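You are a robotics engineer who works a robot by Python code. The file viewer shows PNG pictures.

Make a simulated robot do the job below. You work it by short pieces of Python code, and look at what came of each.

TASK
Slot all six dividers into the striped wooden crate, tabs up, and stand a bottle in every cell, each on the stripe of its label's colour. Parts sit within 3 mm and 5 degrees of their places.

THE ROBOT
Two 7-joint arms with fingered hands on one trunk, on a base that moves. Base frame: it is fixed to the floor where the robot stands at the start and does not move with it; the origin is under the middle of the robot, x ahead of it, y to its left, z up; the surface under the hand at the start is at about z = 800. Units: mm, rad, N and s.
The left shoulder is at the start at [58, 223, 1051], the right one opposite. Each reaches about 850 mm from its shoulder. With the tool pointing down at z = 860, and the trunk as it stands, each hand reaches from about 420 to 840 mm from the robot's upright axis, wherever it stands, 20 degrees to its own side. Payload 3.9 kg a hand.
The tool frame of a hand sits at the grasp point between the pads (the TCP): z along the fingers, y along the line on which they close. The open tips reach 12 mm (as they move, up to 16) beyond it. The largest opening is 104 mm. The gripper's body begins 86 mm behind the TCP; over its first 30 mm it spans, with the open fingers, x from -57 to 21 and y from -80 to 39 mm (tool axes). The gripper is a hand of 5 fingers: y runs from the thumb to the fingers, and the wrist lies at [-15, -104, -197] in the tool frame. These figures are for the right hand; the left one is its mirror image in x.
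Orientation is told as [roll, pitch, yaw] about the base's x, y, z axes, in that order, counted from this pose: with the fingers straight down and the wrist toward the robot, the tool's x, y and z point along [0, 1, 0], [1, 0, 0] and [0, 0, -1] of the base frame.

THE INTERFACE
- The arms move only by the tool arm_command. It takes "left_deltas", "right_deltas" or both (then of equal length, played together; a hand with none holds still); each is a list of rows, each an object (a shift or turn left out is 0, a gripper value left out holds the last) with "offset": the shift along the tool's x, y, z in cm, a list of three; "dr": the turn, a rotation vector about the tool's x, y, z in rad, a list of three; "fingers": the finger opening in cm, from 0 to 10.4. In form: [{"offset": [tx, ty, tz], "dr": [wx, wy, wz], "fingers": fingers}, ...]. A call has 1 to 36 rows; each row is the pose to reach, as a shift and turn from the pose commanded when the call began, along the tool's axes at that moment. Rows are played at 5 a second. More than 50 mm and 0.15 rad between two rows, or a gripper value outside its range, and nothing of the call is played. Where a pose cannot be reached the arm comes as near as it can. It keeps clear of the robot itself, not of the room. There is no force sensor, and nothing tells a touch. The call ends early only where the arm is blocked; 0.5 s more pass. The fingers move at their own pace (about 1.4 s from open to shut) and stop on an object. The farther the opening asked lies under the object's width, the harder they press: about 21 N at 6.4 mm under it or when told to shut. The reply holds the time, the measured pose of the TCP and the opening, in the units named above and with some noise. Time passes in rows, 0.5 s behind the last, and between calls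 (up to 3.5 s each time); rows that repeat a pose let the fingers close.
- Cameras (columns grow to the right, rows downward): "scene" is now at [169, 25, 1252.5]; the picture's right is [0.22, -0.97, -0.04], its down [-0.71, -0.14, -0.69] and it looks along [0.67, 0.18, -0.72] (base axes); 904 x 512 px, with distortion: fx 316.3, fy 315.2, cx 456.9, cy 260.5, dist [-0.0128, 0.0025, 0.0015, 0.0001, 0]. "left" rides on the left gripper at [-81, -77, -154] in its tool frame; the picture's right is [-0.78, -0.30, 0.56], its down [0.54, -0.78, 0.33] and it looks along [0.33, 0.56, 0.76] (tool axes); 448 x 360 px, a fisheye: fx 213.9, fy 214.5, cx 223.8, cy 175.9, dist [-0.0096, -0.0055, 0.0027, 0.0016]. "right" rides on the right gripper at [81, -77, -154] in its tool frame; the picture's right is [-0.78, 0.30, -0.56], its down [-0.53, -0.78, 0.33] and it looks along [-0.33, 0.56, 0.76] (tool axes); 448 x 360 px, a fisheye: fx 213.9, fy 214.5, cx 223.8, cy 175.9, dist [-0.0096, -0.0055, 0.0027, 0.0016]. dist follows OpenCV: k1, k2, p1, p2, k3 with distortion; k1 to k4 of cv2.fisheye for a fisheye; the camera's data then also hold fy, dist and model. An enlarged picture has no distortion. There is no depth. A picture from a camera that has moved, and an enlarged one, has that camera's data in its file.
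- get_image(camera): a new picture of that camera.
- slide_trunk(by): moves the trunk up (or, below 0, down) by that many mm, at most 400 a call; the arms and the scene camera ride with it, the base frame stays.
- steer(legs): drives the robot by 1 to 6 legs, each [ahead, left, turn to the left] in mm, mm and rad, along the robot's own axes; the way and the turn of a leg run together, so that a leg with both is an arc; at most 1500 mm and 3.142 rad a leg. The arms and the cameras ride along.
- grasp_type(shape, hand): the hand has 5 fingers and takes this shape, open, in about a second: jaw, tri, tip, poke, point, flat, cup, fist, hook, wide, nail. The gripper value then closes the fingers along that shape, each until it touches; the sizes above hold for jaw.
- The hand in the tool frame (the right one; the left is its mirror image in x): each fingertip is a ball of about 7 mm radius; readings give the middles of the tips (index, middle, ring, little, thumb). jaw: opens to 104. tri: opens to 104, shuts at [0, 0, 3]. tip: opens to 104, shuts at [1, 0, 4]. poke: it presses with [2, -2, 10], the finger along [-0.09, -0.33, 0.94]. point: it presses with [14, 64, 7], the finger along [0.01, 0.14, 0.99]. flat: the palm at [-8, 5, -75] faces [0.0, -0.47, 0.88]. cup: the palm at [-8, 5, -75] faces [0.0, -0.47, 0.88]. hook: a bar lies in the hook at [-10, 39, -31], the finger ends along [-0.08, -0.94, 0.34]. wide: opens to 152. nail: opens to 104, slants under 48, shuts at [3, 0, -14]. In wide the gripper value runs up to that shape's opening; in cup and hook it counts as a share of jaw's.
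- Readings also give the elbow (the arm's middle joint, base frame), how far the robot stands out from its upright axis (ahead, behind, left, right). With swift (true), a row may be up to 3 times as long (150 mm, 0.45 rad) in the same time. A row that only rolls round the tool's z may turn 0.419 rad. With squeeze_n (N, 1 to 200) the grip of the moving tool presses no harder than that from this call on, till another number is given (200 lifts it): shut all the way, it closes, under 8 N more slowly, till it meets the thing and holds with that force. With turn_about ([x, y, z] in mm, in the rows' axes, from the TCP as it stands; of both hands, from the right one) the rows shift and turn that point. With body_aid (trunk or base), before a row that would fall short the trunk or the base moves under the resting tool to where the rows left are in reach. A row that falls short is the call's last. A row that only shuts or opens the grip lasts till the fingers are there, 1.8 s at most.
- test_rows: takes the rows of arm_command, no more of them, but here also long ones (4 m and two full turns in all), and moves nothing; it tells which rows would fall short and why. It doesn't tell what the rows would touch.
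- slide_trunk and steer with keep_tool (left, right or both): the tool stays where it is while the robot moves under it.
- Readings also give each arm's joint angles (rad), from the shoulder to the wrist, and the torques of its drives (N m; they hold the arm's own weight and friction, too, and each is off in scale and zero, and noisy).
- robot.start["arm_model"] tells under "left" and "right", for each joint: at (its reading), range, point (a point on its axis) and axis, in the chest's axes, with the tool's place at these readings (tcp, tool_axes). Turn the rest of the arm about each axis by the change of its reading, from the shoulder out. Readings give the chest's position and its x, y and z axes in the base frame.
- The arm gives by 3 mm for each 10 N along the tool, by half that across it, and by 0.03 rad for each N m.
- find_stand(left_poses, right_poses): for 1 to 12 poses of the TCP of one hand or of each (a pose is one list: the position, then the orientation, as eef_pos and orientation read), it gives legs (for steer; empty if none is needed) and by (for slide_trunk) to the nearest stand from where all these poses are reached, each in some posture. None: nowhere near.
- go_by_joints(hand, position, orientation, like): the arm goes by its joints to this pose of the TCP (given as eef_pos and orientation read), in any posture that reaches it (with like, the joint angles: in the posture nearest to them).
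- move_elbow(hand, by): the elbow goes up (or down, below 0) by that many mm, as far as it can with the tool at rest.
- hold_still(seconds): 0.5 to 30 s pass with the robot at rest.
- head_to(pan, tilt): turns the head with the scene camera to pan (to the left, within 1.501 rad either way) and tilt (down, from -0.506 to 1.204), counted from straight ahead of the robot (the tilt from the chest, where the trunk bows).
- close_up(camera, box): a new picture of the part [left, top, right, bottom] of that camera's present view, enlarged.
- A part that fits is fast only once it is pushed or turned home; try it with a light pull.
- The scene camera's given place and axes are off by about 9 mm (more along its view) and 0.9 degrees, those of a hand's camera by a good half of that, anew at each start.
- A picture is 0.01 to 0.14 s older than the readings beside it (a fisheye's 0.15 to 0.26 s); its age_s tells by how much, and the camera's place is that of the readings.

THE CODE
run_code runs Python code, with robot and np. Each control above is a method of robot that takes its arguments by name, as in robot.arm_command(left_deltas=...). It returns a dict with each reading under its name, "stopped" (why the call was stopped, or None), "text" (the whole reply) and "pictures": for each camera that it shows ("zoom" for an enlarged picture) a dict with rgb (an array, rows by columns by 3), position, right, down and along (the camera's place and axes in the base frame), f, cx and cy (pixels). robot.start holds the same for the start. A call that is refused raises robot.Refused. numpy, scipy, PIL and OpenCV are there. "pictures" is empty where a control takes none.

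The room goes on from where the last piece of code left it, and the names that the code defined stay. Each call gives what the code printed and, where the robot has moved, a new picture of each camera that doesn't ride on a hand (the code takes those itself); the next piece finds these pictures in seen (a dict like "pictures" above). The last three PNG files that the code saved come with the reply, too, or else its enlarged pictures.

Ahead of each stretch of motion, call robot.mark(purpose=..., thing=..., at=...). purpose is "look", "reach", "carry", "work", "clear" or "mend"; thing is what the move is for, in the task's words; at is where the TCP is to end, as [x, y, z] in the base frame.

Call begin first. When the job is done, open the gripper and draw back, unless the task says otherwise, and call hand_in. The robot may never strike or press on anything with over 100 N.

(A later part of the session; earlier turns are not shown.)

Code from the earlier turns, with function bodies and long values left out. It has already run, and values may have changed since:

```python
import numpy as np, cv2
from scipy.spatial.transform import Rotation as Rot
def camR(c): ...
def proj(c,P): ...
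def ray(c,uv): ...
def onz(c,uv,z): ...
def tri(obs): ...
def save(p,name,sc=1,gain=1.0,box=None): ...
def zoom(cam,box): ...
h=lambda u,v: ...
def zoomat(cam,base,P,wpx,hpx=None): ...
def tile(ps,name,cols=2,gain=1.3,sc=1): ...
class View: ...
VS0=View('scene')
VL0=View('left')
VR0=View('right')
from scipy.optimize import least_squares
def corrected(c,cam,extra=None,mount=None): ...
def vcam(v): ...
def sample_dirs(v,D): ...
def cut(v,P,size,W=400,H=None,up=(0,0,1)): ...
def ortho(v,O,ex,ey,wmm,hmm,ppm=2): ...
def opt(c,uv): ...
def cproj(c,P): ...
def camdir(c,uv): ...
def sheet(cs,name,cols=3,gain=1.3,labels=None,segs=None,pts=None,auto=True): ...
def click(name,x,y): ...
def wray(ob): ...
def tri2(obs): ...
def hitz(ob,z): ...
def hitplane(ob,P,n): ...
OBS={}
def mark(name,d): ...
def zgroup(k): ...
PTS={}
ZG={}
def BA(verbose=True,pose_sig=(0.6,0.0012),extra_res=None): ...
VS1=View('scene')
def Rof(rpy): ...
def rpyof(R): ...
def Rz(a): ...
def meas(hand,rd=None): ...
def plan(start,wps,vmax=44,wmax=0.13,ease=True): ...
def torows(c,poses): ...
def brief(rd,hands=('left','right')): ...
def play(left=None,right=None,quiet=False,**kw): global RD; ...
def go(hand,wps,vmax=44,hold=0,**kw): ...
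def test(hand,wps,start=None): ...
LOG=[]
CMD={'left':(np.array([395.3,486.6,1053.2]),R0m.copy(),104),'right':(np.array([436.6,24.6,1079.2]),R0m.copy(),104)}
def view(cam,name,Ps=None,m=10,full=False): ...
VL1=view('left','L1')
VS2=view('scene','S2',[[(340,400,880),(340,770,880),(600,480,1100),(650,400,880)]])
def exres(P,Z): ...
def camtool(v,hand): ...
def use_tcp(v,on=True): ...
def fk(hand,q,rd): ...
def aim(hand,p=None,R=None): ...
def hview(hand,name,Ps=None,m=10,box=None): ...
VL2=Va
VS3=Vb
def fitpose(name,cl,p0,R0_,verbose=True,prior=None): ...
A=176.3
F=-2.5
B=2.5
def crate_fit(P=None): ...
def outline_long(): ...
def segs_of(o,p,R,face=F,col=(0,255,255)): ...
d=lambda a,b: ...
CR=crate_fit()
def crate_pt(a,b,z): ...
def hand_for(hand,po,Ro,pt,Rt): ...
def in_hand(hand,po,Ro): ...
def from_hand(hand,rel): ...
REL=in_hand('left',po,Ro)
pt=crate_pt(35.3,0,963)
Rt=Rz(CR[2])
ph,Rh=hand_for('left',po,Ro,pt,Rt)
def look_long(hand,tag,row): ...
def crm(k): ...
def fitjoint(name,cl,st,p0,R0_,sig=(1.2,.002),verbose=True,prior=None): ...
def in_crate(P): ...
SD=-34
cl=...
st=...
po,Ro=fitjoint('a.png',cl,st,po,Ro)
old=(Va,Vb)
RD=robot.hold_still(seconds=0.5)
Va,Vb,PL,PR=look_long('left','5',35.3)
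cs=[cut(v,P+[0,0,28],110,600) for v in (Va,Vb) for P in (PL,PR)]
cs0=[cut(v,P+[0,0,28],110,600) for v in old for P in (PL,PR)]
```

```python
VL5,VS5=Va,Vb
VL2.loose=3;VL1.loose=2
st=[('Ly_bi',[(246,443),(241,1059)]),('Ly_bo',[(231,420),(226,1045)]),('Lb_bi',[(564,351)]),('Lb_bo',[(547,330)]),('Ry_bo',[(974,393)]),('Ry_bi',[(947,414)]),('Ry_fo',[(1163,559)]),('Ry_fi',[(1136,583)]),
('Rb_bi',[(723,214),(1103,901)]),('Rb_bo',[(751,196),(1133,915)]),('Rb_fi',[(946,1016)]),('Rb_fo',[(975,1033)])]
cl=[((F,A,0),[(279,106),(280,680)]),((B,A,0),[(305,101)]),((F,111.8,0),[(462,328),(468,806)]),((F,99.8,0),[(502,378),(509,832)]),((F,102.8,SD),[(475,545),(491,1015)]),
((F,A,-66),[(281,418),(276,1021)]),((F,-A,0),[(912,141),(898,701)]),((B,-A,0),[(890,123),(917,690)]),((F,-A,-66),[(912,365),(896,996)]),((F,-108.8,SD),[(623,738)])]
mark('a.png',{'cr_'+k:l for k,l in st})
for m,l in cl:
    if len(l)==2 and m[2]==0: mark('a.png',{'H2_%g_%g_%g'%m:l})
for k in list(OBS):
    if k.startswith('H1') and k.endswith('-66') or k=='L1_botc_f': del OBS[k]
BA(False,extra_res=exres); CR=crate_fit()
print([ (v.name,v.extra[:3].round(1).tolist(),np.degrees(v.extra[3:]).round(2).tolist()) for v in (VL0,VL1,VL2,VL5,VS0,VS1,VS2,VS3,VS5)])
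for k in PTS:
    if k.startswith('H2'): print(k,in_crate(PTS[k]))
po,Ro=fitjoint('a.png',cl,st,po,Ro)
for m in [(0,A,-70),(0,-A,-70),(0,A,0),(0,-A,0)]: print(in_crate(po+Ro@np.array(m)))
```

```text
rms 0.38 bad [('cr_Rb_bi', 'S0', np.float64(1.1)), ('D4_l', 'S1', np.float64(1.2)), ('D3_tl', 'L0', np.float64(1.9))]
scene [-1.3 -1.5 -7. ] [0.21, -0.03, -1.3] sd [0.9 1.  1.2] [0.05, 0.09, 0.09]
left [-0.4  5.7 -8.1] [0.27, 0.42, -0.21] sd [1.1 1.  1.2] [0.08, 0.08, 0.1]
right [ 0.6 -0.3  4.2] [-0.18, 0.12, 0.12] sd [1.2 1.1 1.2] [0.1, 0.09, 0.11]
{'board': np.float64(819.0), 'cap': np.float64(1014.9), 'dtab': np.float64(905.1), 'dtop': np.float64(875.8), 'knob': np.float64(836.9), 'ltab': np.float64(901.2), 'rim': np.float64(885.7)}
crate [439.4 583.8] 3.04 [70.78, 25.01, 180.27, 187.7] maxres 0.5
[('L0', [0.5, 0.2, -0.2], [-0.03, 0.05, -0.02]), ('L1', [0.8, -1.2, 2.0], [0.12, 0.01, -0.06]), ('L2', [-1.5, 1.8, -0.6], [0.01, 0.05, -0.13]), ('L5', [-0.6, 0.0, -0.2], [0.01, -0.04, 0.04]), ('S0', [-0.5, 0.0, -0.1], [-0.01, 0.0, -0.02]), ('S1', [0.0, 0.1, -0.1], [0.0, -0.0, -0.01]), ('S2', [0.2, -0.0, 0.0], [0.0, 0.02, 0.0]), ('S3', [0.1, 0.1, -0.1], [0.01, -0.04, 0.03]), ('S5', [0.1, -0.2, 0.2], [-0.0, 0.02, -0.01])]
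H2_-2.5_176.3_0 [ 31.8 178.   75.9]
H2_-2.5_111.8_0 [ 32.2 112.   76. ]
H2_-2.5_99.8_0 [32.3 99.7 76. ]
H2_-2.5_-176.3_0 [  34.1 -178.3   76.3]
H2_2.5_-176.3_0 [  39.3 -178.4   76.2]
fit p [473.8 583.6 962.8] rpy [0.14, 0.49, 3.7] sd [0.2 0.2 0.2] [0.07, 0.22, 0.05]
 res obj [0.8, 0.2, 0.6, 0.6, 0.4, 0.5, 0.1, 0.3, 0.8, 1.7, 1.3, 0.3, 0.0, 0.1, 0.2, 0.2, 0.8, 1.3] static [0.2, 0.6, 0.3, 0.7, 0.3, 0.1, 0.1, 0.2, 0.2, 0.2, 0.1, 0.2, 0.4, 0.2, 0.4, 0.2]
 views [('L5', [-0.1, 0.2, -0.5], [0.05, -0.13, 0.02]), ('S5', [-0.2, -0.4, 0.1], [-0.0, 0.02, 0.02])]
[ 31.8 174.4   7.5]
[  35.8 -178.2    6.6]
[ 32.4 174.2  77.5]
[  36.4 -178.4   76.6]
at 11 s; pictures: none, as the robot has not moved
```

```python
u=PTS['L1_l_f']-PTS['L1_r_f'];Llen=np.linalg.norm(u);u/=Llen;n=np.cross(u,[0,0,1]);c=(PTS['L1_tab_fl']+PTS['L1_tab_fr'])/2
for k in ('L1_l_f','L1_r_f','L1_r_b','L1_bot_f','L1_s1_ol','L1_s1_or','L1_s1_bl','L1_s2_ol','L1_s2_or'):
    dd=PTS[k]-c; print(k,np.array([dd@u,dd@n,dd[2]]))
for AA in (177,177.6,178.2):
    cl2=[((m[0],np.sign(m[1])*AA if abs(m[1])==A else m[1]*1.002,m[2]),l) for m,l in cl]
    p_,R_=fitjoint('a.png',cl2,st,po,Ro)
    print(AA,[in_crate(p_+R_@np.array(m)) for m in [(0,AA,-70),(0,-AA,-70)]])
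```

```text
L1_l_f [176.3  -0.6 -29.5]
L1_r_f [-177.    -0.6  -30.1]
L1_r_b [-176.9    4.2  -30. ]
L1_bot_f [-175.2   -0.9  -99.1]
L1_s1_ol [-99.9   0.3 -31.3]
L1_s1_or [-112.3    0.9  -32.3]
L1_s1_bl [-103.1   -0.5  -65.8]
L1_s2_ol [-29.   -0.7 -29.4]
L1_s2_or [-41.    0.3 -30.7]
fit p [474.1 584.3 962.3] rpy [0.03, 0.56, 3.61] sd [0.2 0.2 0.2] [0.07, 0.21, 0.05]
 res obj [0.7, 0.3, 0.6, 0.5, 0.5, 0.4, 0.2, 0.5, 0.8, 1.9, 1.3, 0.2, 0.1, 0.0, 0.2, 0.2, 0.9, 1.4] static [0.2, 0.5, 0.3, 0.7, 0.3, 0.1, 0.1, 0.2, 0.2, 0.2, 0.1, 0.2, 0.4, 0.2, 0.4, 0.2]
 views [('L5', [-0.3, 0.2, -0.5], [0.04, -0.1, 0.02]), ('S5', [-0.0, -0.4, 0.2], [-0.01, 0.01, 0.0])]
177 [array([ 32.3, 175.6,   6.7]), array([  35.8, -178.3,    6.6])]
fit p [474.4 584.9 962. ] rpy [-0.07, 0.59, 3.53] sd [0.2 0.2 0.2] [0.07, 0.21, 0.05]
 res obj [0.6, 0.4, 0.4, 0.5, 0.6, 0.4, 0.2, 0.5, 0.8, 2.2, 1.4, 0.2, 0.1, 0.0, 0.2, 0.2, 0.9, 1.6] static [0.1, 0.4, 0.2, 0.6, 0.2, 0.1, 0.1, 0.2, 0.2, 0.1, 0.1, 0.2, 0.4, 0.2, 0.4, 0.2]
 views [('L5', [-0.4, 0.2, -0.5], [0.04, -0.08, 0.03]), ('S5', [0.0, -0.4, 0.3], [-0.01, 0.01, -0.01])]
177.6 [array([ 32.8, 176.7,   6.1]), array([  35.8, -178.4,    6.5])]
fit p [474.6 585.5 961.7] rpy [-0.17, 0.62, 3.46] sd [0.2 0.2 0.2] [0.07, 0.21, 0.05]
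 res obj [0.5, 0.5, 0.3, 0.5, 0.7, 0.3, 0.3, 0.6, 0.7, 2.5, 1.4, 0.2, 0.1, 0.1, 0.2, 0.3, 1.0, 1.8] static [0.1, 0.4, 0.2, 0.6, 0.2, 0.0, 0.1, 0.2, 0.2, 0.1, 0.1, 0.2, 0.4, 0.2, 0.4, 0.1]
 views [('L5', [-0.5, 0.2, -0.5], [0.03, -0.07, 0.03]), ('S5', [0.1, -0.3, 0.4], [-0.01, 0.01, -0.03])]
178.2 [array([ 33.2, 177.8,   5.5]), array([  35.8, -178.6,    6.5])]
at 11 s; pictures: none, as the robot has not moved
```

```python
A=177.3
nb=Rz(CR[2])@np.array([0,1,0.])
print('floor',[in_crate(hitplane(OBS[k][0],crate_pt(0,-178.3,0),nb)) for k in('fl_Rr_b','fl_Rr_f')], in_crate(hitplane(click('a.png',851,502),crate_pt(0,-178.3,0),nb)))
po=np.array([474.25,584.6,962.1]);Ro=Rot.from_euler('xyz',np.radians([0,.55,3.57])).as_matrix()
REL=in_hand('left',po,Ro)
ph,Rh=hand_for('left',po,Ro,crate_pt(35.4,0,960.5),Rz(CR[2]))
a=aim('left',ph,Rh)
def settle(): 
    global RD
    RD=robot.hold_still(seconds=0.5)
go('left',[dict(**a,v=3),dict(p=a['p']+[0,0,-16],v=5)],quiet=True); settle(); brief(RD,['left']); print(RD['left_fingertips'])
Va,Vb,PL,PR=look_long('left','6',35.3)
po,Ro=from_hand('left',REL)
print([in_crate(po+Ro@np.array(m)) for m in [(0,A,-70),(0,-A,-70)]])
cs=[cut(v,P+[0,0,20],110,600) for v in (Va,Vb) for P in (PL,PR)]
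sheet(cs,'a.png',cols=2,pts=[po+Ro@np.array(m) for m in [(F,A,0),(F,-A,0),(F,111.8,0)]])
```

```text
floor [array([ -53.2, -178.3,  -79.5]), array([ -89.7, -178.3,  -79.7])] [  55.2 -178.3  -78.6]
left pos [475.2 582.9 964.5] rpy deg [-0.69, -6.99, -2.58] grip 1.4 | err [-1.9 -1.5  1.6] [-0.14, 0.14, 0.31] elbow [74.6, 549.6, 1028.8]
t 13.0 stopped None base [0.1, -1.3, -0.0] chest [18.6, 2.0, 1057.1]
[[-3.7, 7.7, 4.4], [9.8, 7.4, 3.6], [26.7, 1.9, 0.0], [42.5, 4.9, -12.2], [0.3, -6.5, 2.0]]
[array([ 34.8, 177.9, -10.4]), array([  34.9, -176.7,  -10.8])]
at 13 s; pictures: scene, a.png
```

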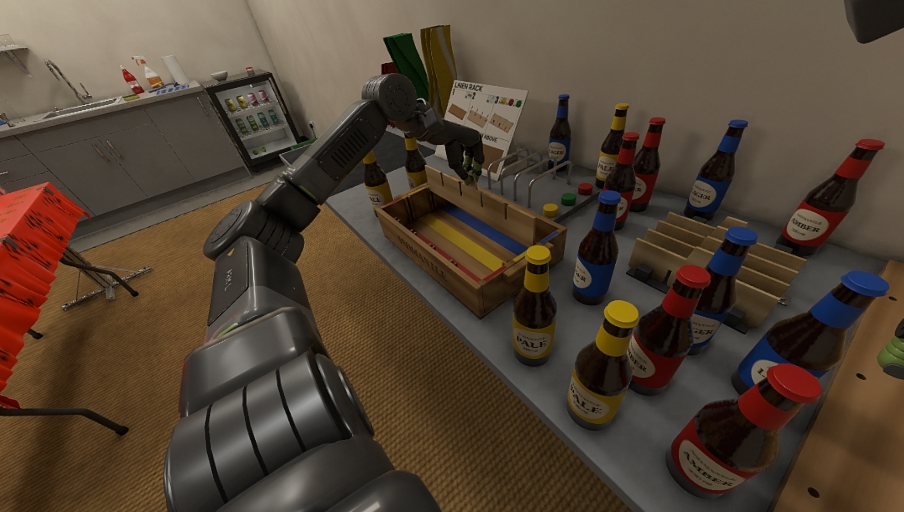

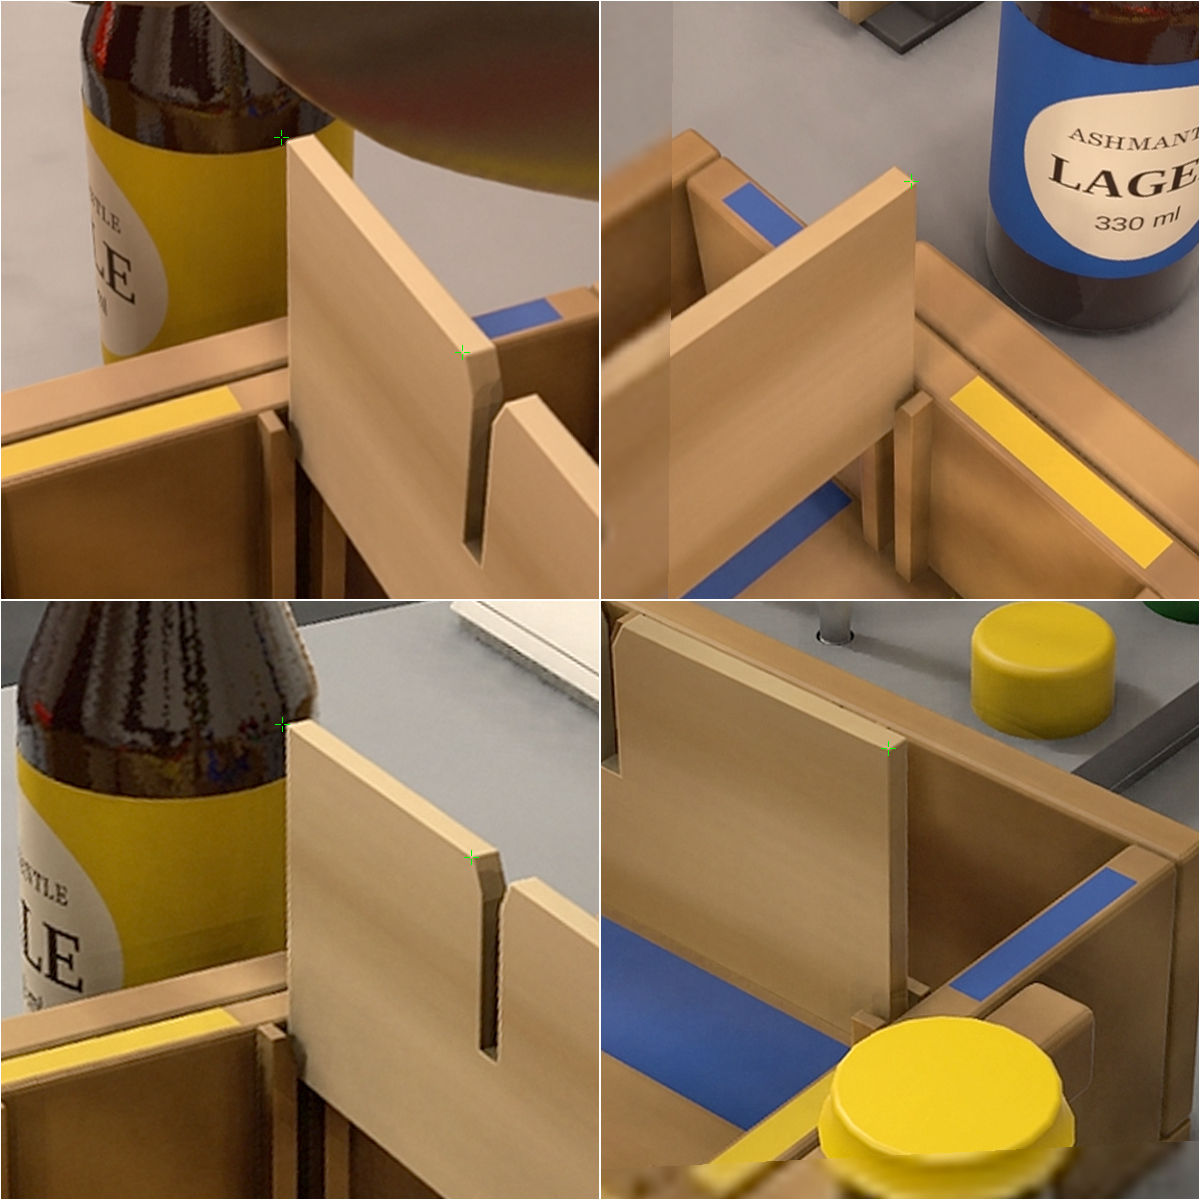

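```python
c=CMD['left'][0]
go('left',[dict(p=c+[.5,-.3,-60],v=12),dict(p=c+[.5,-.3,-72.5],v=4)],quiet=True); settle(); brief(RD,['left']); print(RD['left_fingertips'],RD['left_joint torques'],LOG[-2]['left_joint torques'])
Va,Vb,PL,PR=look_long('left','7',35.3)
po,Ro=from_hand('left',REL)
print([in_crate(po+Ro@np.array(m)) for m in [(0,A,0),(0,-A,0)]])
for v in (Va,Vb): v.coverP([PL+[0,0,-85],PL+[0,-60,-85]]); v.coverP([PR+[0,0,-85],PR+[0,60,-85]])
cs=[cut(v,P+[0,0,-35],130,600) for v in (Va,Vb) for P in (PL+[0,-15,0],PR+[0,15,0])]
sheet(cs,'a.png',cols=2,pts=[po+Ro@np.array(m) for m in [(F,A,0),(F,-A,0),(F,111.8,0)]])
```

```text
left pos [475.3 582.1 899.3] rpy deg [-0.57, -7.56, -3.04] grip 2.0 | err [-2.3 -2.   8.9] [-0.06, -0.44, -0.13] elbow [70.2, 543.1, 978.1]
t 15.5 stopped None base [0.1, -1.3, -0.0] chest [17.8, 0.8, 1055.8]
[[-4.2, 8.3, 4.5], [10.3, 7.0, 3.8], [26.7, 1.9, 0.0], [42.5, 4.9, -12.2], [0.3, -6.5, 2.0]] [1.53, 8.66, 1.68, -0.07, -0.17, 0.03, -0.24] [5.67, 14.18, 6.36, 0.24, 0.24, 0.97, -0.04]
[array([ 36.4, 177. ,  -5.5]), array([  33.8, -177.6,   -6.2])]
at 16 s; pictures: scene, a.png
```

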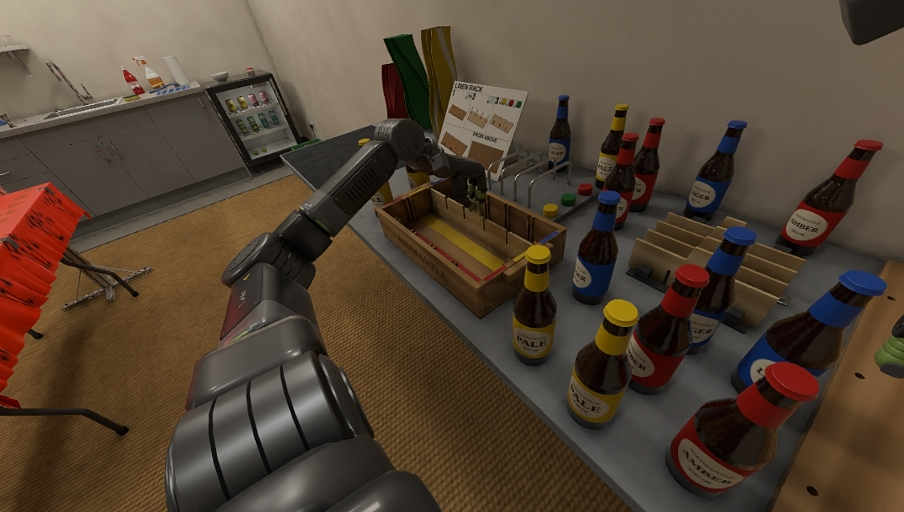

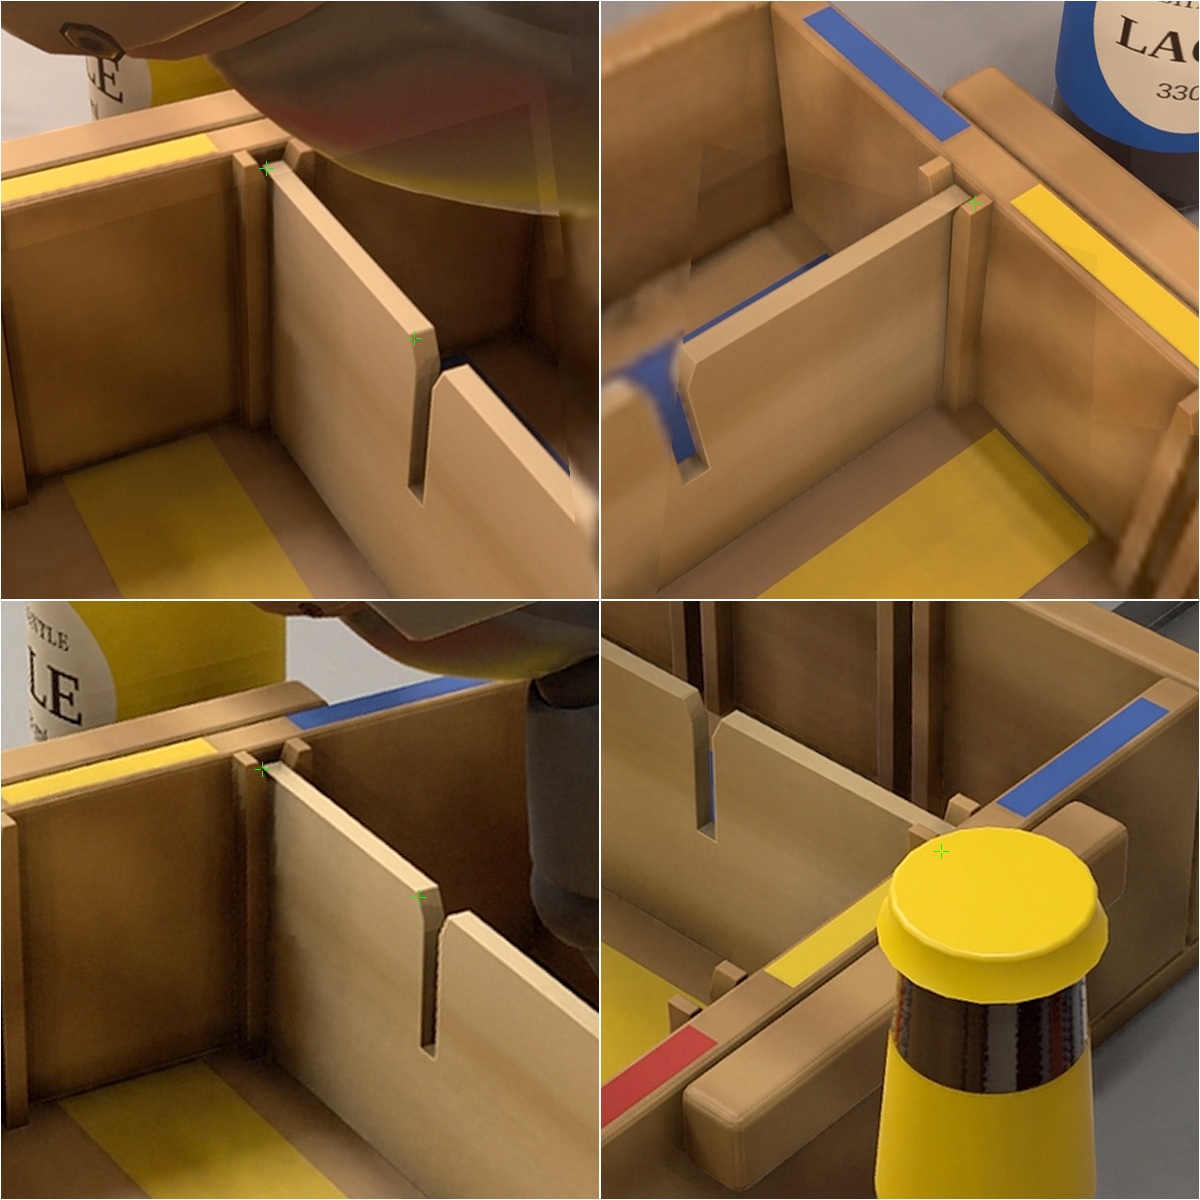

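```python
print('floor stripe corner',in_crate(tri2([click('a.png',207,432),click('a.png',199,1062)])[0]),in_crate(tri2([click('a.png',62,479),click('a.png',62,1102)])[0]))
Pn=np.array([0,1.,0])
print('div bottom',in_crate(hitplane(click('a.png',760,522),crate_pt(32.9,0,0),Rz(CR[2])[:,0])),in_crate(hitplane(click('a.png',340,531),crate_pt(32.9,0,0),Rz(CR[2])[:,0])))
VL7,VS7=Va,Vb
for xy in [(1306,279),(1116,169),(1142,178)]: print(hitz(click('c.png',*xy),871) if 0 else '',end='')
c0=vcam(VS0)
print(onz(c0,[(808,378),(703,205)],871),onz(c0,[(752,252),(761,266)],901),onz(c0,[(849,489),(686,181)],802))
g=onz(c0,[(808,378),(703,205)],871); gm=g.mean(0)
sheet([cut(VS0,g[0]-[0,0,30],130,500),cut(VS0,gm+[0,0,10],130,500),cut(VS0,g[1]-[0,0,30],130,500),cut(VR0,g[0]-[0,0,30],130,500),cut(VS0,(655,95,860),130,500),cut(VR0,(655,95,860),130,500)],'a.png')
VS7.coverP([meas('left')[0]+o for o in ([0,0,0],[-160,-110,250],[60,80,250],[-160,80,100])],10)
sheet([cut(VS7,meas('left')[0]+[-50,0,115],330,900)],'b.png')
sheet([cut(VS1,np.array([395,486,1053])+[-50,0,115],330,900)],'c.png')
```

```text
floor stripe corner [ 17.7 178.1 -75.1] [-19.5 172.7 -70.9]
div bottom [  32.9 -117.9  -77.3] [ 32.9 138.1 -78.5]
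[[ 425.6 -348.2  871. ]
 [ 785.2 -321.7  871. ]] [[ 619.  -335.1  901. ]
 [ 588.3 -336.8  901. ]] [[ 331.2 -395.1  802. ]
 [ 999.4 -370.   802. ]]
at 16 s; pictures: a.png, b.png, c.png
```

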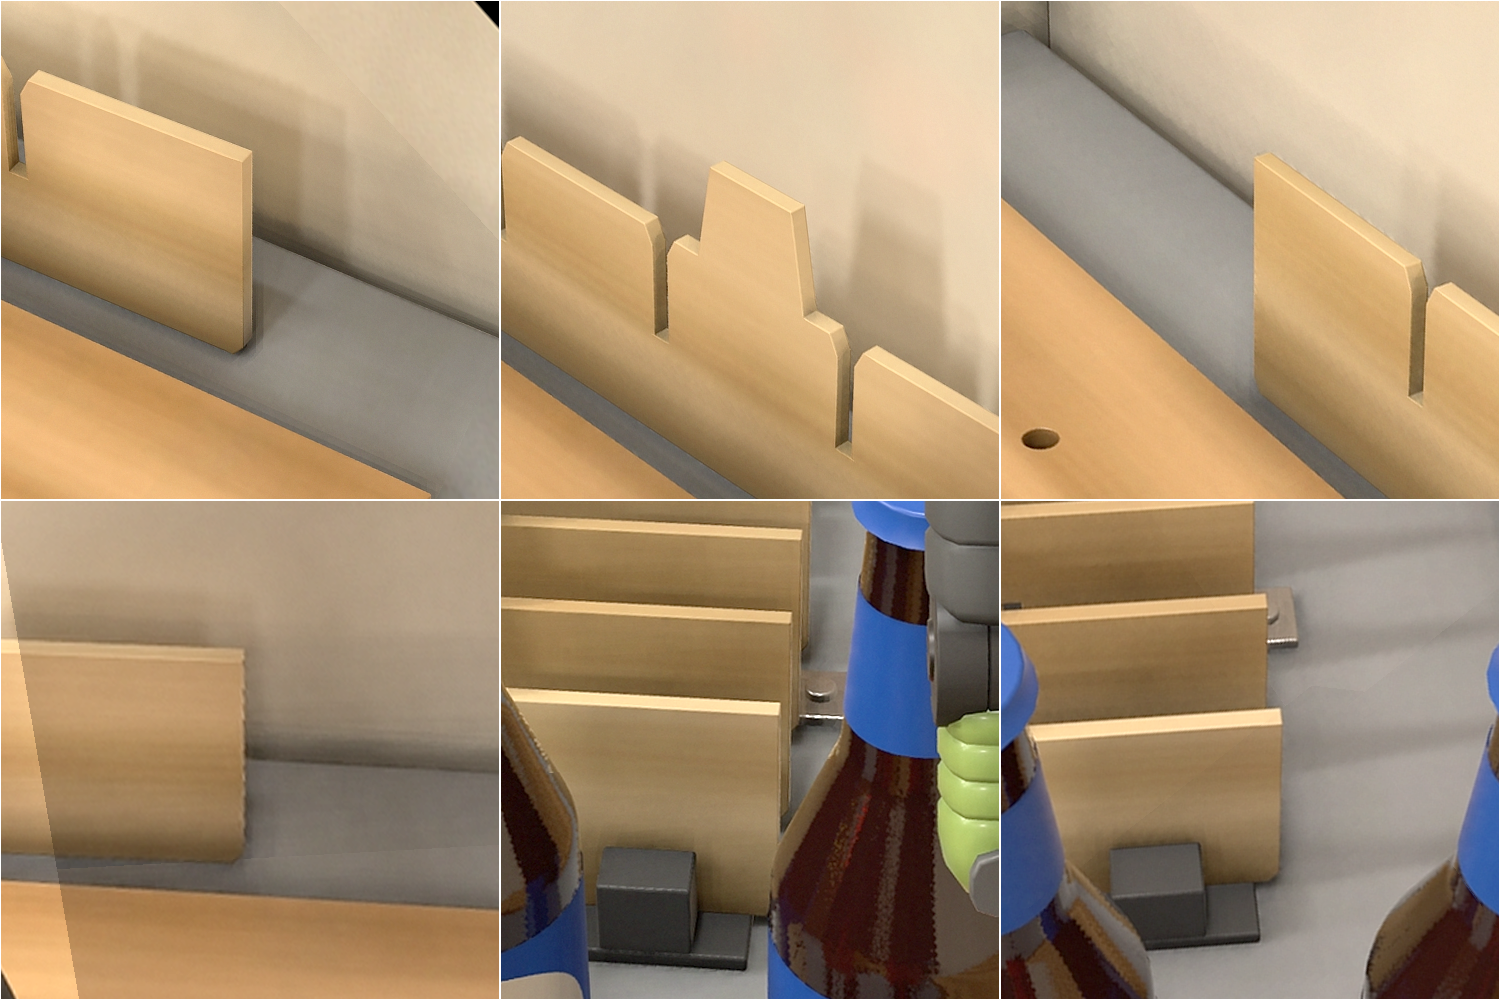

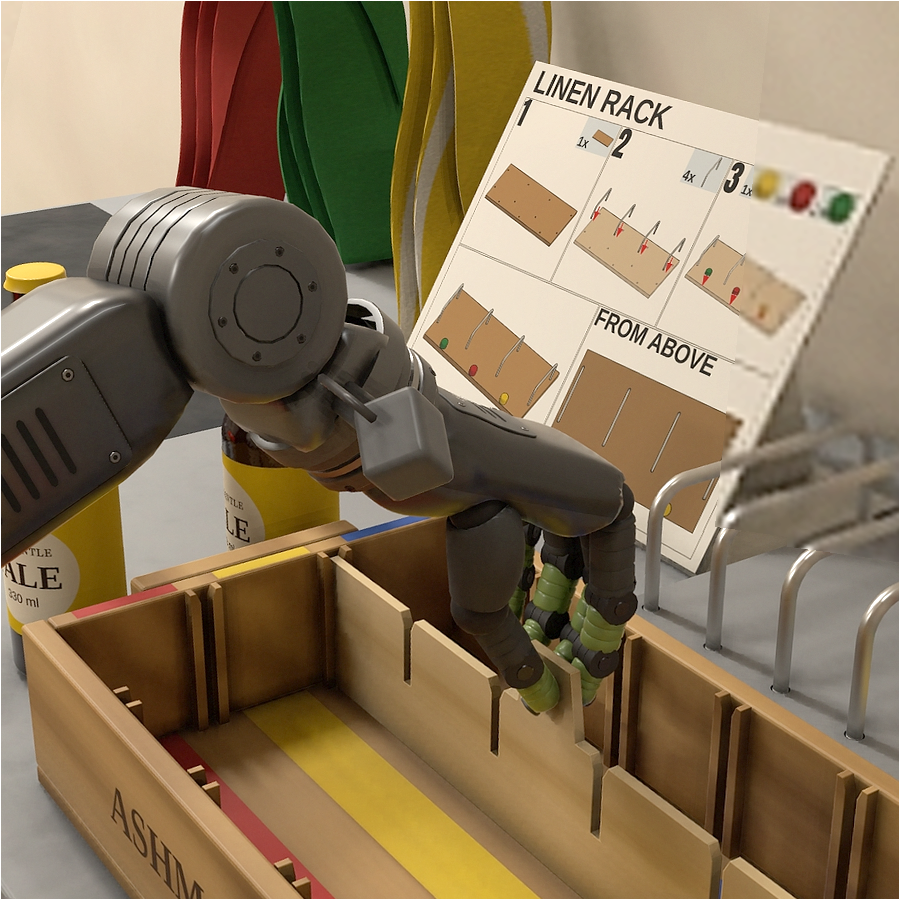

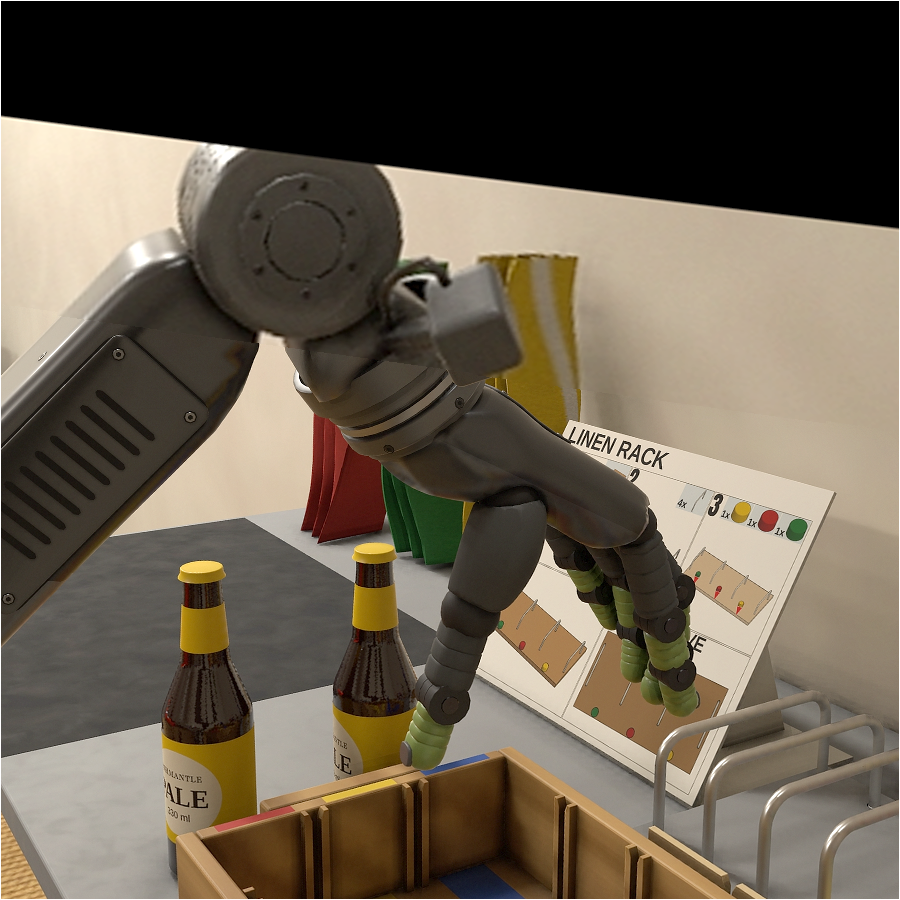

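```python
mark('a.png',{'D1_r':[(780,716),(1281,724)],'D2_r':[(792,622),(1266,608)],'D3_r':[(801,539)],'L2_n':[(243,162),(244,663)]})
BA(False,extra_res=exres);CR=crate_fit()
for k in ('D1_l','D1_r','D2_l','D2_r','D3_l','D3_r','D4_l','D1_tl','D1_tr','D2_tl','D2_tr','D3_tl','D3_tr','D4_tl','D4_tr','L2_n','L1_r_f'): print(k,PTS[k])
for i in '123':
    u=PTS['D%s_l'%i]-PTS['D%s_r'%i];print(np.linalg.norm(u),np.degrees(np.arctan2(-u[0],u[1])),(PTS['D%s_l'%i]+PTS['D%s_r'%i])/2)
cl=[((F,-A,0),[(243,162),(244,663)]),((B,-A,0),[(252,150)]),((F,-A,-66),[(243,342)]),((F,-111.8,0),[(31,80)]),((F,-108.8,-35),[(26,178)]),((F,15,30),[(711,171)]),((F,-15,30),[(792,214)]),((B,-15,30),[(806,206)]),((F,-20,0),[(803,319)]),((F,-38.2,-35),[(853,459)]),((F,32.2,-35),[(668,343)]),((F,A,0),[(1255,158)]),((F,111.8,0),[(1407,268)])]
pL2,RL2=fitpose('a.png',cl,[605,-335,871],Rz(-1.5))
pL2,RL2=fitpose('a.png',cl,[605,-335,871],Rz(-1.5),prior=lambda p,R:np.r_[(p[2]-871.2)*.7,R[2,:2]*200])
print('wall foot',hitz(click('a.png',300,257),801.5),hitz(click('a.png',498,337),801.5),hitz(click('a.png',1200,160),801.5),hitz(click('a.png',1049,50),801.5))
```

```text
rms 0.38 bad [('cr_Rb_bi', 'S0', np.float64(1.1)), ('D4_l', 'S1', np.float64(1.2)), ('D3_tl', 'L0', np.float64(1.9))]
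scene [-1.3 -1.5 -7. ] [0.21, -0.03, -1.29] sd [0.9 1.  1.2] [0.05, 0.09, 0.09]
left [-0.4  5.7 -8.1] [0.27, 0.42, -0.21] sd [1.1 1.  1.2] [0.08, 0.08, 0.1]
right [ 0.6 -0.3  4. ] [-0.19, 0.13, 0.12] sd [1.2 1.1 1.2] [0.1, 0.09, 0.11]
{'board': np.float64(819.5), 'cap': np.float64(1014.9), 'dtab': np.float64(905.1), 'dtop': np.float64(875.8), 'knob': np.float64(836.8), 'ltab': np.float64(901.2), 'rim': np.float64(885.7)}
crate [439.4 583.8] 3.04 [70.78, 25.01, 180.26, 187.69] maxres 0.5
D1_l [640.1 299.5 875.8]
D1_r [650.5  87.1 875.8]
D2_l [679.3 301.6 875.8]
D2_r [690.6  89.2 875.8]
D3_l [718.8 303.6 875.8]
D3_r [730.7  91.4 875.8]
D4_l [758.1 305.2 875.9]
D1_tl [645.1 207.8 905.1]
D1_tr [645.9 178.8 905.1]
D2_tl [684.9 210.2 905.2]
D2_tr [686.2 180.3 905. ]
D3_tl [724.9 212.6 905.3]
D3_tr [726.1 182.1 905.1]
D4_tl [765.4 214.9 905.1]
D4_tr [766.1 184.5 905.1]
L2_n [ 426.8 -346.6  871.2]
L1_r_f [597.8 310.7 871.1]
212.7226421390399 2.8003682278100976 [645.3 193.3 875.8]
212.73107116659025 3.0441490999548915 [684.9 195.4 875.8]
212.5161765381291 3.198855516818445 [724.7 197.5 875.8]
fit p [ 604.6 -336.7  870.1] rpy [0.05, -0.3, -85.55] sd [0.5 0.5 0.5] [0.29, 0.1, 0.11] res [0.1, 0.7, 0.5, 1.4, 0.7, 0.5, 0.8, 0.2, 0.1, 0.4, 0.4, 0.8, 0.3, 0.3]
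fit p [ 604.1 -336.3  870.6] rpy [-0.01, -0.02, -85.61] sd [0.3 0.3 0.3] [0.08, 0.06, 0.08] res [0.1, 0.3, 0.5, 1.7, 0.7, 0.4, 0.9, 0.3, 0.2, 0.4, 0.4, 0.6, 0.3, 0.3]
wall foot [ 436.9 -389.1  801.5] [ 374.4 -393.3  801.5] [ 897.5 -367.3  801.5] [ 984.9 -360.   801.5]
at 16 s; pictures: none, as the robot has not moved
```

```python
c0=vcam(VS0);cr=vcam(VR0)
print('wall/floor',onz(c0,[(609,455),(613,510),(621,455),(627,510)],0))
print('base front',onz(cr,[h(143,552),h(200,568),h(260,610),h(287,670),h(85,585),h(65,640)],200))
print('base front',onz(cr,[h(143,552),h(200,568),h(260,610),h(287,670),h(85,585),h(65,640)],300))
Rn=View('right');Rn.name='Rn';Rn.rd=RD;Rn.cover([20,250,200,360])
sheet([cut(Rn,(250,0,300),900,900,700,up=(1,0,0))],'a.png')
def Rg(yaw,tilt=0,roll=0):
    """yaw about z; tilt>0: fingers lean the way of tool +y (wrist lower); roll about tool y"""
    return Rz(np.radians(yaw))@Rof([np.radians(roll),-np.radians(tilt),0])
def pose6(p,R): return [float(x) for x in p]+[float(x) for x in rpyof(R)]
def stand(l=None,r=None):
    kw={}
    if l: kw['left_poses']=[pose6(*x) for x in l]
    if r: kw['right_poses']=[pose6(*x) for x in r]
    x=robot.find_stand(**kw); print(x['text']); return x
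r=test('right',[dict(p=[604,-336,980],R=Rg(-85.6,6.5)),dict(p=[604,-336,890])]); print(r.keys())
for t in (0,20,40):
    print(t); stand(r=[([924,123,1000],Rg(15,t)),([924,123,1100],Rg(15,t))])
stand(r=[([604,-336,890],Rg(-85.6,6.5)),([404,582,890],Rg(3,6.5)),([404,582,990],Rg(3,6.5))])
```

```text
wall/floor [[ 543.4 -393.8    0. ]
 [ 388.6 -394.5    0. ]
 [ 553.  -433.8    0. ]
 [ 398.8 -436.8    0. ]]
base front [[ 207.8  158.1  200. ]
 [ 241.6   25.7  200. ]
 [ 210.2 -139.1  200. ]
 [  85.9 -252.6  200. ]
 [  60.5  251.6  200. ]
 [ -93.6  252.3  200. ]]
base front [[ 222.8  153.   300. ]
 [ 253.3   33.4  300. ]
 [ 225.  -115.4  300. ]
 [ 112.7 -217.8  300. ]
 [  89.8  237.4  300. ]
 [ -49.4  238.1  300. ]]
every row is in reach
right fingertips at the last pose, as now bent (base frame): [[613.0, -394.0, 895.0], [596.0, -396.0, 894.0], [579.0, -397.0, 898.0], [564.0, -394.0, 917.0], [598.0, -278.0, 883.0]]
dict_keys(['stopped', 'text', 'every row is in reach', 'right fingertips at the last pose, as now bent (base frame)', 'pictures'])
0
legs: [[225.0, 150.0, 0.0], [0.0, 0.0, 0.524]]
by: 200.0
20
legs: [[225.0, 75.0, 0.0], [0.0, 0.0, 0.262]]
by: 0.0
40
legs: [[150.0, 150.0, 0.0], [0.0, 0.0, 0.262]]
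by: 0.0
legs: [[75.0, 300.0, 0.0], [0.0, 0.0, 0.262]]
by: 0.0
at 16 s; pictures: scene, a.png
```

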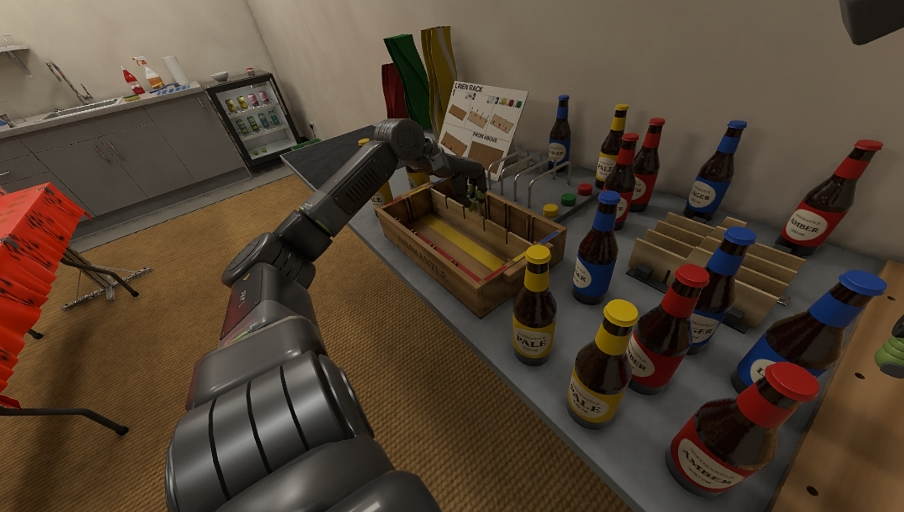

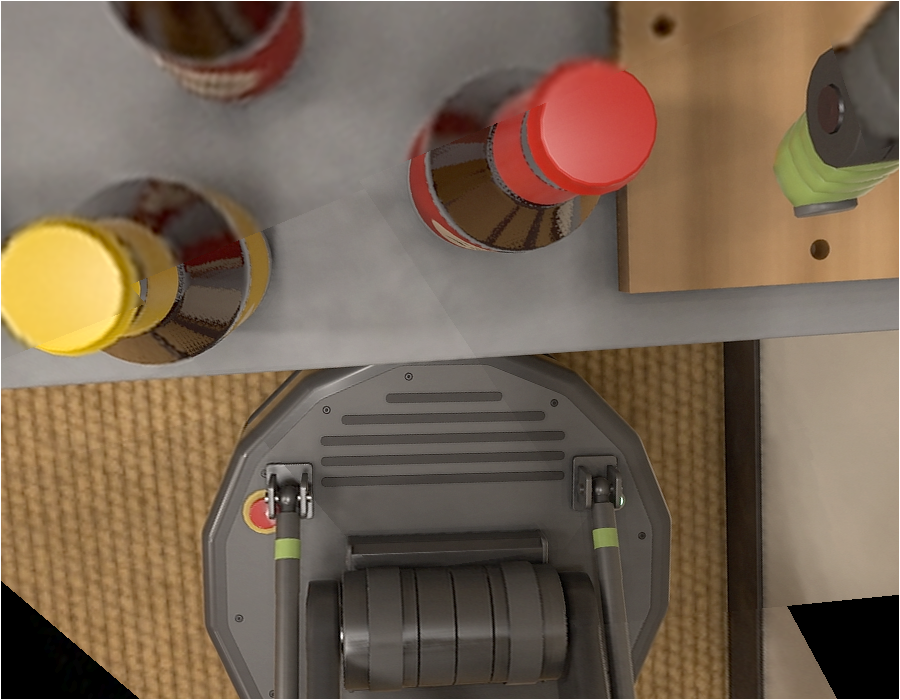

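```python
print('baseboard',hitz(click('a.png',724,345),0),hitz(click('a.png',730,690),0))
print('table edge',hitz(click('a.png',5,387),801.5),hitz(click('a.png',895,331),801.5))
sheet([cut(v,(990,-365,950),400,500) for v in (VS0,VR0)]+[cut(VR0,(330,-395,800),150,500)],'b.png')
m=robot.start['arm_model']
for hd in ('left','right'):
    P=np.array(m[hd]['point']); print(hd,np.linalg.norm(np.diff(P,axis=0),axis=1),np.linalg.norm(np.array(m[hd]['tcp'])-P[-1]),np.linalg.norm(np.array(m[hd]['tcp'])-P[-2]))
    T=np.array(m[hd]['tool_axes']); print([ (T@(P[i]-np.array(m[hd]['tcp']))).round(1) for i in (5,6)], T@np.array(m[hd]['axis'][6]))
for l in LOG: print(l['clock'],l['left_eef_pos'],l['left_elbow'],l['left_joint angles'],l['chest position'])
```

```text
baseboard [ 216.  -410.1    0. ] [-281.3 -436.7    0. ]
table edge [296.3 253.3 801.5] [ 316.5 -161.8  801.5]
left [ 69.5  98.3 230.2  98.7 205.6  55. ] 169.77072774774808 223.6608593384189
[array([  15.1, -104.5, -197.2]), array([  15. ,  -71.4, -153.3])] [ 0.  -0.6 -0.8]
right [ 69.5  98.3 230.1  98.7 205.7  55. ] 169.74598669777143 223.61972184939324
[array([ -14.9, -104.4, -197.2]), array([ -15. ,  -71.3, -153.3])] [0.  0.6 0.8]
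4.4 [590.1, 484.5, 931.2] [184.2, 495.6, 1178.7] [-0.522, 2.121, 0.478, 1.389, 1.918, -0.747, 0.195] [21.0, 2.9, 1056.4]
5.6 [591.3, 482.8, 892.0] [191.3, 498.7, 1165.7] [-0.588, 2.108, 0.459, 1.412, 1.883, -0.656, 0.227] [21.1, 3.0, 1056.4]
7.5 [591.4, 485.1, 890.1] [191.5, 501.0, 1166.7] [-0.59, 2.105, 0.459, 1.408, 1.885, -0.656, 0.22] [21.2, 3.0, 1056.4]
9.9 [476.6, 583.5, 996.7] [82.0, 546.9, 1106.6] [0.038, 1.724, 0.412, 1.422, 1.71, -1.222, -0.04] [20.6, 3.4, 1056.4]
10.6 [475.7, 581.8, 981.3] [77.0, 551.8, 1049.0] [0.138, 1.536, 0.45, 1.484, 1.613, -1.234, -0.141] [18.6, 2.4, 1057.1]
12.5 [475.2, 582.8, 964.5] [74.6, 549.6, 1028.8] [0.138, 1.477, 0.464, 1.503, 1.567, -1.236, -0.159] [18.6, 2.1, 1057.1]
15.0 [475.4, 582.4, 899.8] [71.6, 542.1, 979.5] [0.093, 1.328, 0.463, 1.539, 1.457, -1.175, -0.202] [17.9, 1.0, 1056.0]
at 16 s; pictures: b.png
```

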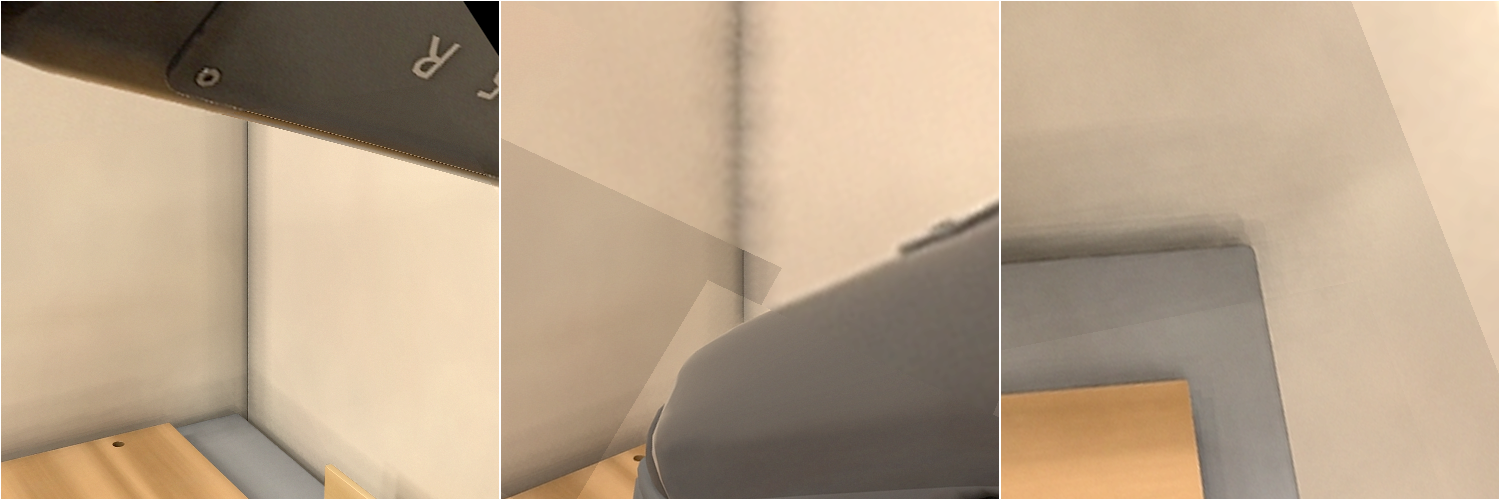

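```python
robot.mark(purpose='clear',thing='first long divider',at=[475,582,950])
c=CMD['left'][0];Rc=CMD['left'][1]
ps=[(c+[0,0,6],Rc,0),(c+[0,0,7],Rc,12),(c+[0,0,7],Rc,22),(c+[0,0,10],Rc,22),(c+[0,0,30],Rc,22),(c+[0,0,60],Rc,22)]
play(left=ps)
robot.mark(purpose='reach',thing='second long divider',at=[604,-336,890])
RD=robot.slide_trunk(by=150); print(RD['text'])
def resync(h):
    p,R=meas(h); CMD[h]=(p,R,CMD[h][2])
```

```text
left pos [475.1 583.3 951.9] rpy deg [-0.69, -7.05, -3.09] grip 21.8 | err [-2.5 -0.8  1.5] [-0.14, 0.08, -0.21] elbow [75.9, 549.1, 1018.8]
t 18.1 stopped None base [0.1, -1.3, -0.0] chest [19.0, 2.9, 1057.9]
clock: 20.6
left_eef_pos: [476.9, 582.7, 1101.6]
left_orientation: [-0.01, -0.124, -0.048]
left_grip_width: 21.8
left_shape: jaw
left_fingertips: [[-6.2, 17.3, 3.0], [11.3, 18.2, 3.7], [27.1, 18.6, 0.0], [42.1, 20.2, -11.7], [-0.4, -19.9, 2.8]]
left_joint angles: [0.665, 1.302, -0.11, 1.384, 1.382, -1.3, -0.197]
left_joint torques: [6.97, 9.8, 5.65, 1.78, 0.22, 0.87, -0.01]
left_elbow: [83.8, 538.8, 1151.8]
right_eef_pos: [435.2, 25.3, 1230.0]
right_orientation: [-0.001, 0.001, 0.0]
right_grip_width: 103.7
right_shape: jaw
right_fingertips: [[7.1, 57.5, 3.3], [-10.6, 59.4, 3.9], [-27.7, 59.7, -0.4], [-42.9, 56.8, -18.7], [-0.2, -59.0, 2.4]]
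right_joint angles: [2.019, 0.25, -1.367, 1.698, -1.759, 1.742, -1.73]
right_joint torques: [14.78, 0.58, 6.44, -2.65, -0.87, 0.0, 0.03]
right_elbow: [304.6, -284.8, 1343.8]
trunk travel left (down, up): [-325.0, 66.0]
robot x, y, heading: [0.1, -1.3, -0.0]
stands out: [531.0, 352.0, 650.0, 342.0]
chest position: [-23.3, 4.0, 1210.1]
chest axes: [[0.9998, -0.0001, -0.0187], [0.0, 1.0, -0.0026], [0.0187, 0.0026, 0.9998]]
head pan, tilt: [0.951, 0.618]
at 21 s; pictures: scene
```

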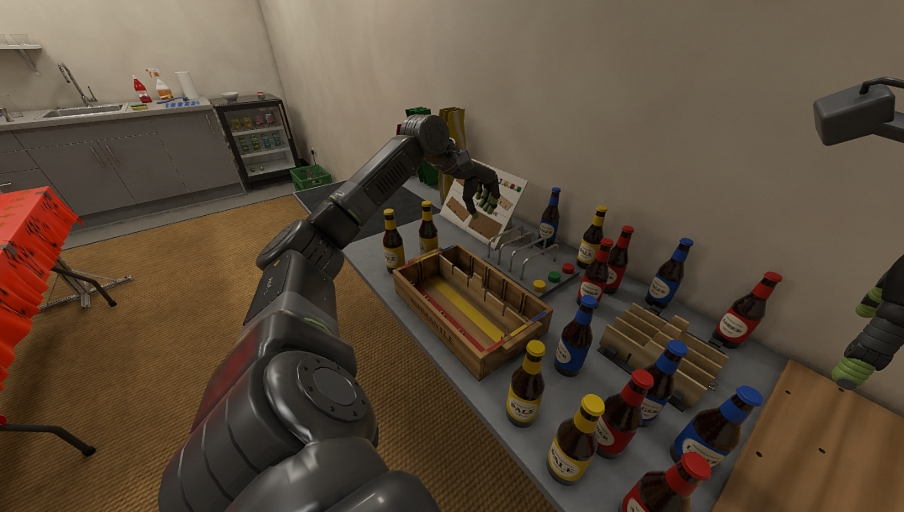

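```python
RD=robot.steer(legs=[[40,150,0]]); print(RD['text'])
RD=robot.head_to(pan=-0.45,tilt=1.0)
resync('left');resync('right'); brief(RD)
VS8=view('scene','S8')
VS8.coverP([PTS[k] for k in('D1_l','D4_l','D1_r','R2','Y2','Y1','B3')]+[pL2+[190,0,40],pL2+[-190,0,-70]],15); print(len(VS8.tiles),VS8.base['position'])
sheet([cut(VS8,P,s) for P,s in [(pL2+[-177,-13,-30],130),(pL2+[0,0,10],130),(pL2+[177,13,-30],130),(PTS['h1'],60),(PTS['D2_l'],150),(PTS['D2_tl']+[0,-15,0],140),(PTS['D2_r'],140),(PTS['h0'],60),(PTS['B3'],70),(PTS['R2'],70),(PTS['B2'],70),(PTS['Y2'],70)]],'a.png',cols=4)
```

```text
clock: 22.8
left_eef_pos: [516.7, 731.8, 1101.6]
left_orientation: [-0.011, -0.123, -0.046]
left_grip_width: 21.8
left_shape: jaw
left_fingertips: [[-6.2, 17.3, 3.0], [11.3, 18.2, 3.7], [27.1, 18.6, 0.0], [42.1, 20.2, -11.7], [-0.4, -19.9, 2.8]]
left_joint angles: [0.674, 1.3, -0.113, 1.384, 1.381, -1.307, -0.195]
left_joint torques: [7.74, 9.89, 5.17, 1.54, 0.17, 0.86, -0.08]
left_elbow: [123.6, 689.4, 1152.3]
right_eef_pos: [476.5, 173.3, 1229.6]
right_orientation: [0.003, 0.0, 0.0]
right_grip_width: 103.7
right_shape: jaw
right_fingertips: [[7.1, 57.5, 3.3], [-10.6, 59.4, 3.9], [-27.7, 59.7, -0.4], [-42.9, 56.8, -18.7], [-0.2, -59.0, 2.4]]
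right_joint angles: [2.021, 0.251, -1.365, 1.698, -1.759, 1.742, -1.73]
right_joint torques: [13.92, 1.1, 6.24, -2.17, -0.87, -0.06, 0.09]
right_elbow: [344.0, -136.8, 1350.2]
trunk travel left (down, up): [-324.0, 67.0]
robot x, y, heading: [39.5, 151.0, -0.001]
stands out: [530.0, 352.0, 649.0, 344.0]
chest position: [15.6, 152.3, 1210.0]
chest axes: [[0.9998, 0.0, -0.0184], [-0.0001, 1.0, -0.0021], [0.0184, 0.0021, 0.9998]]
head pan, tilt: [0.951, 0.618]
left pos [ 516.7  732.5 1101.9] rpy deg [-0.63, -7.05, -2.64] grip 21.8 | err [0. 0. 0.] [0.0, 0.0, 0.0] elbow [123.6, 689.4, 1152.3]
right pos [ 475.6  174.8 1230.4] rpy deg [0.17, 0.0, 0.0] grip 103.7 | err [0. 0. 0.] [0.0, 0.0, 0.0] elbow [344.0, -136.8, 1350.2]
t 24.7 stopped None base [39.5, 150.9, -0.001] chest [15.7, 152.5, 1210.0]
12 [ 108.3  119.1 1395.6]
at 25 s; pictures: scene, a.png
```

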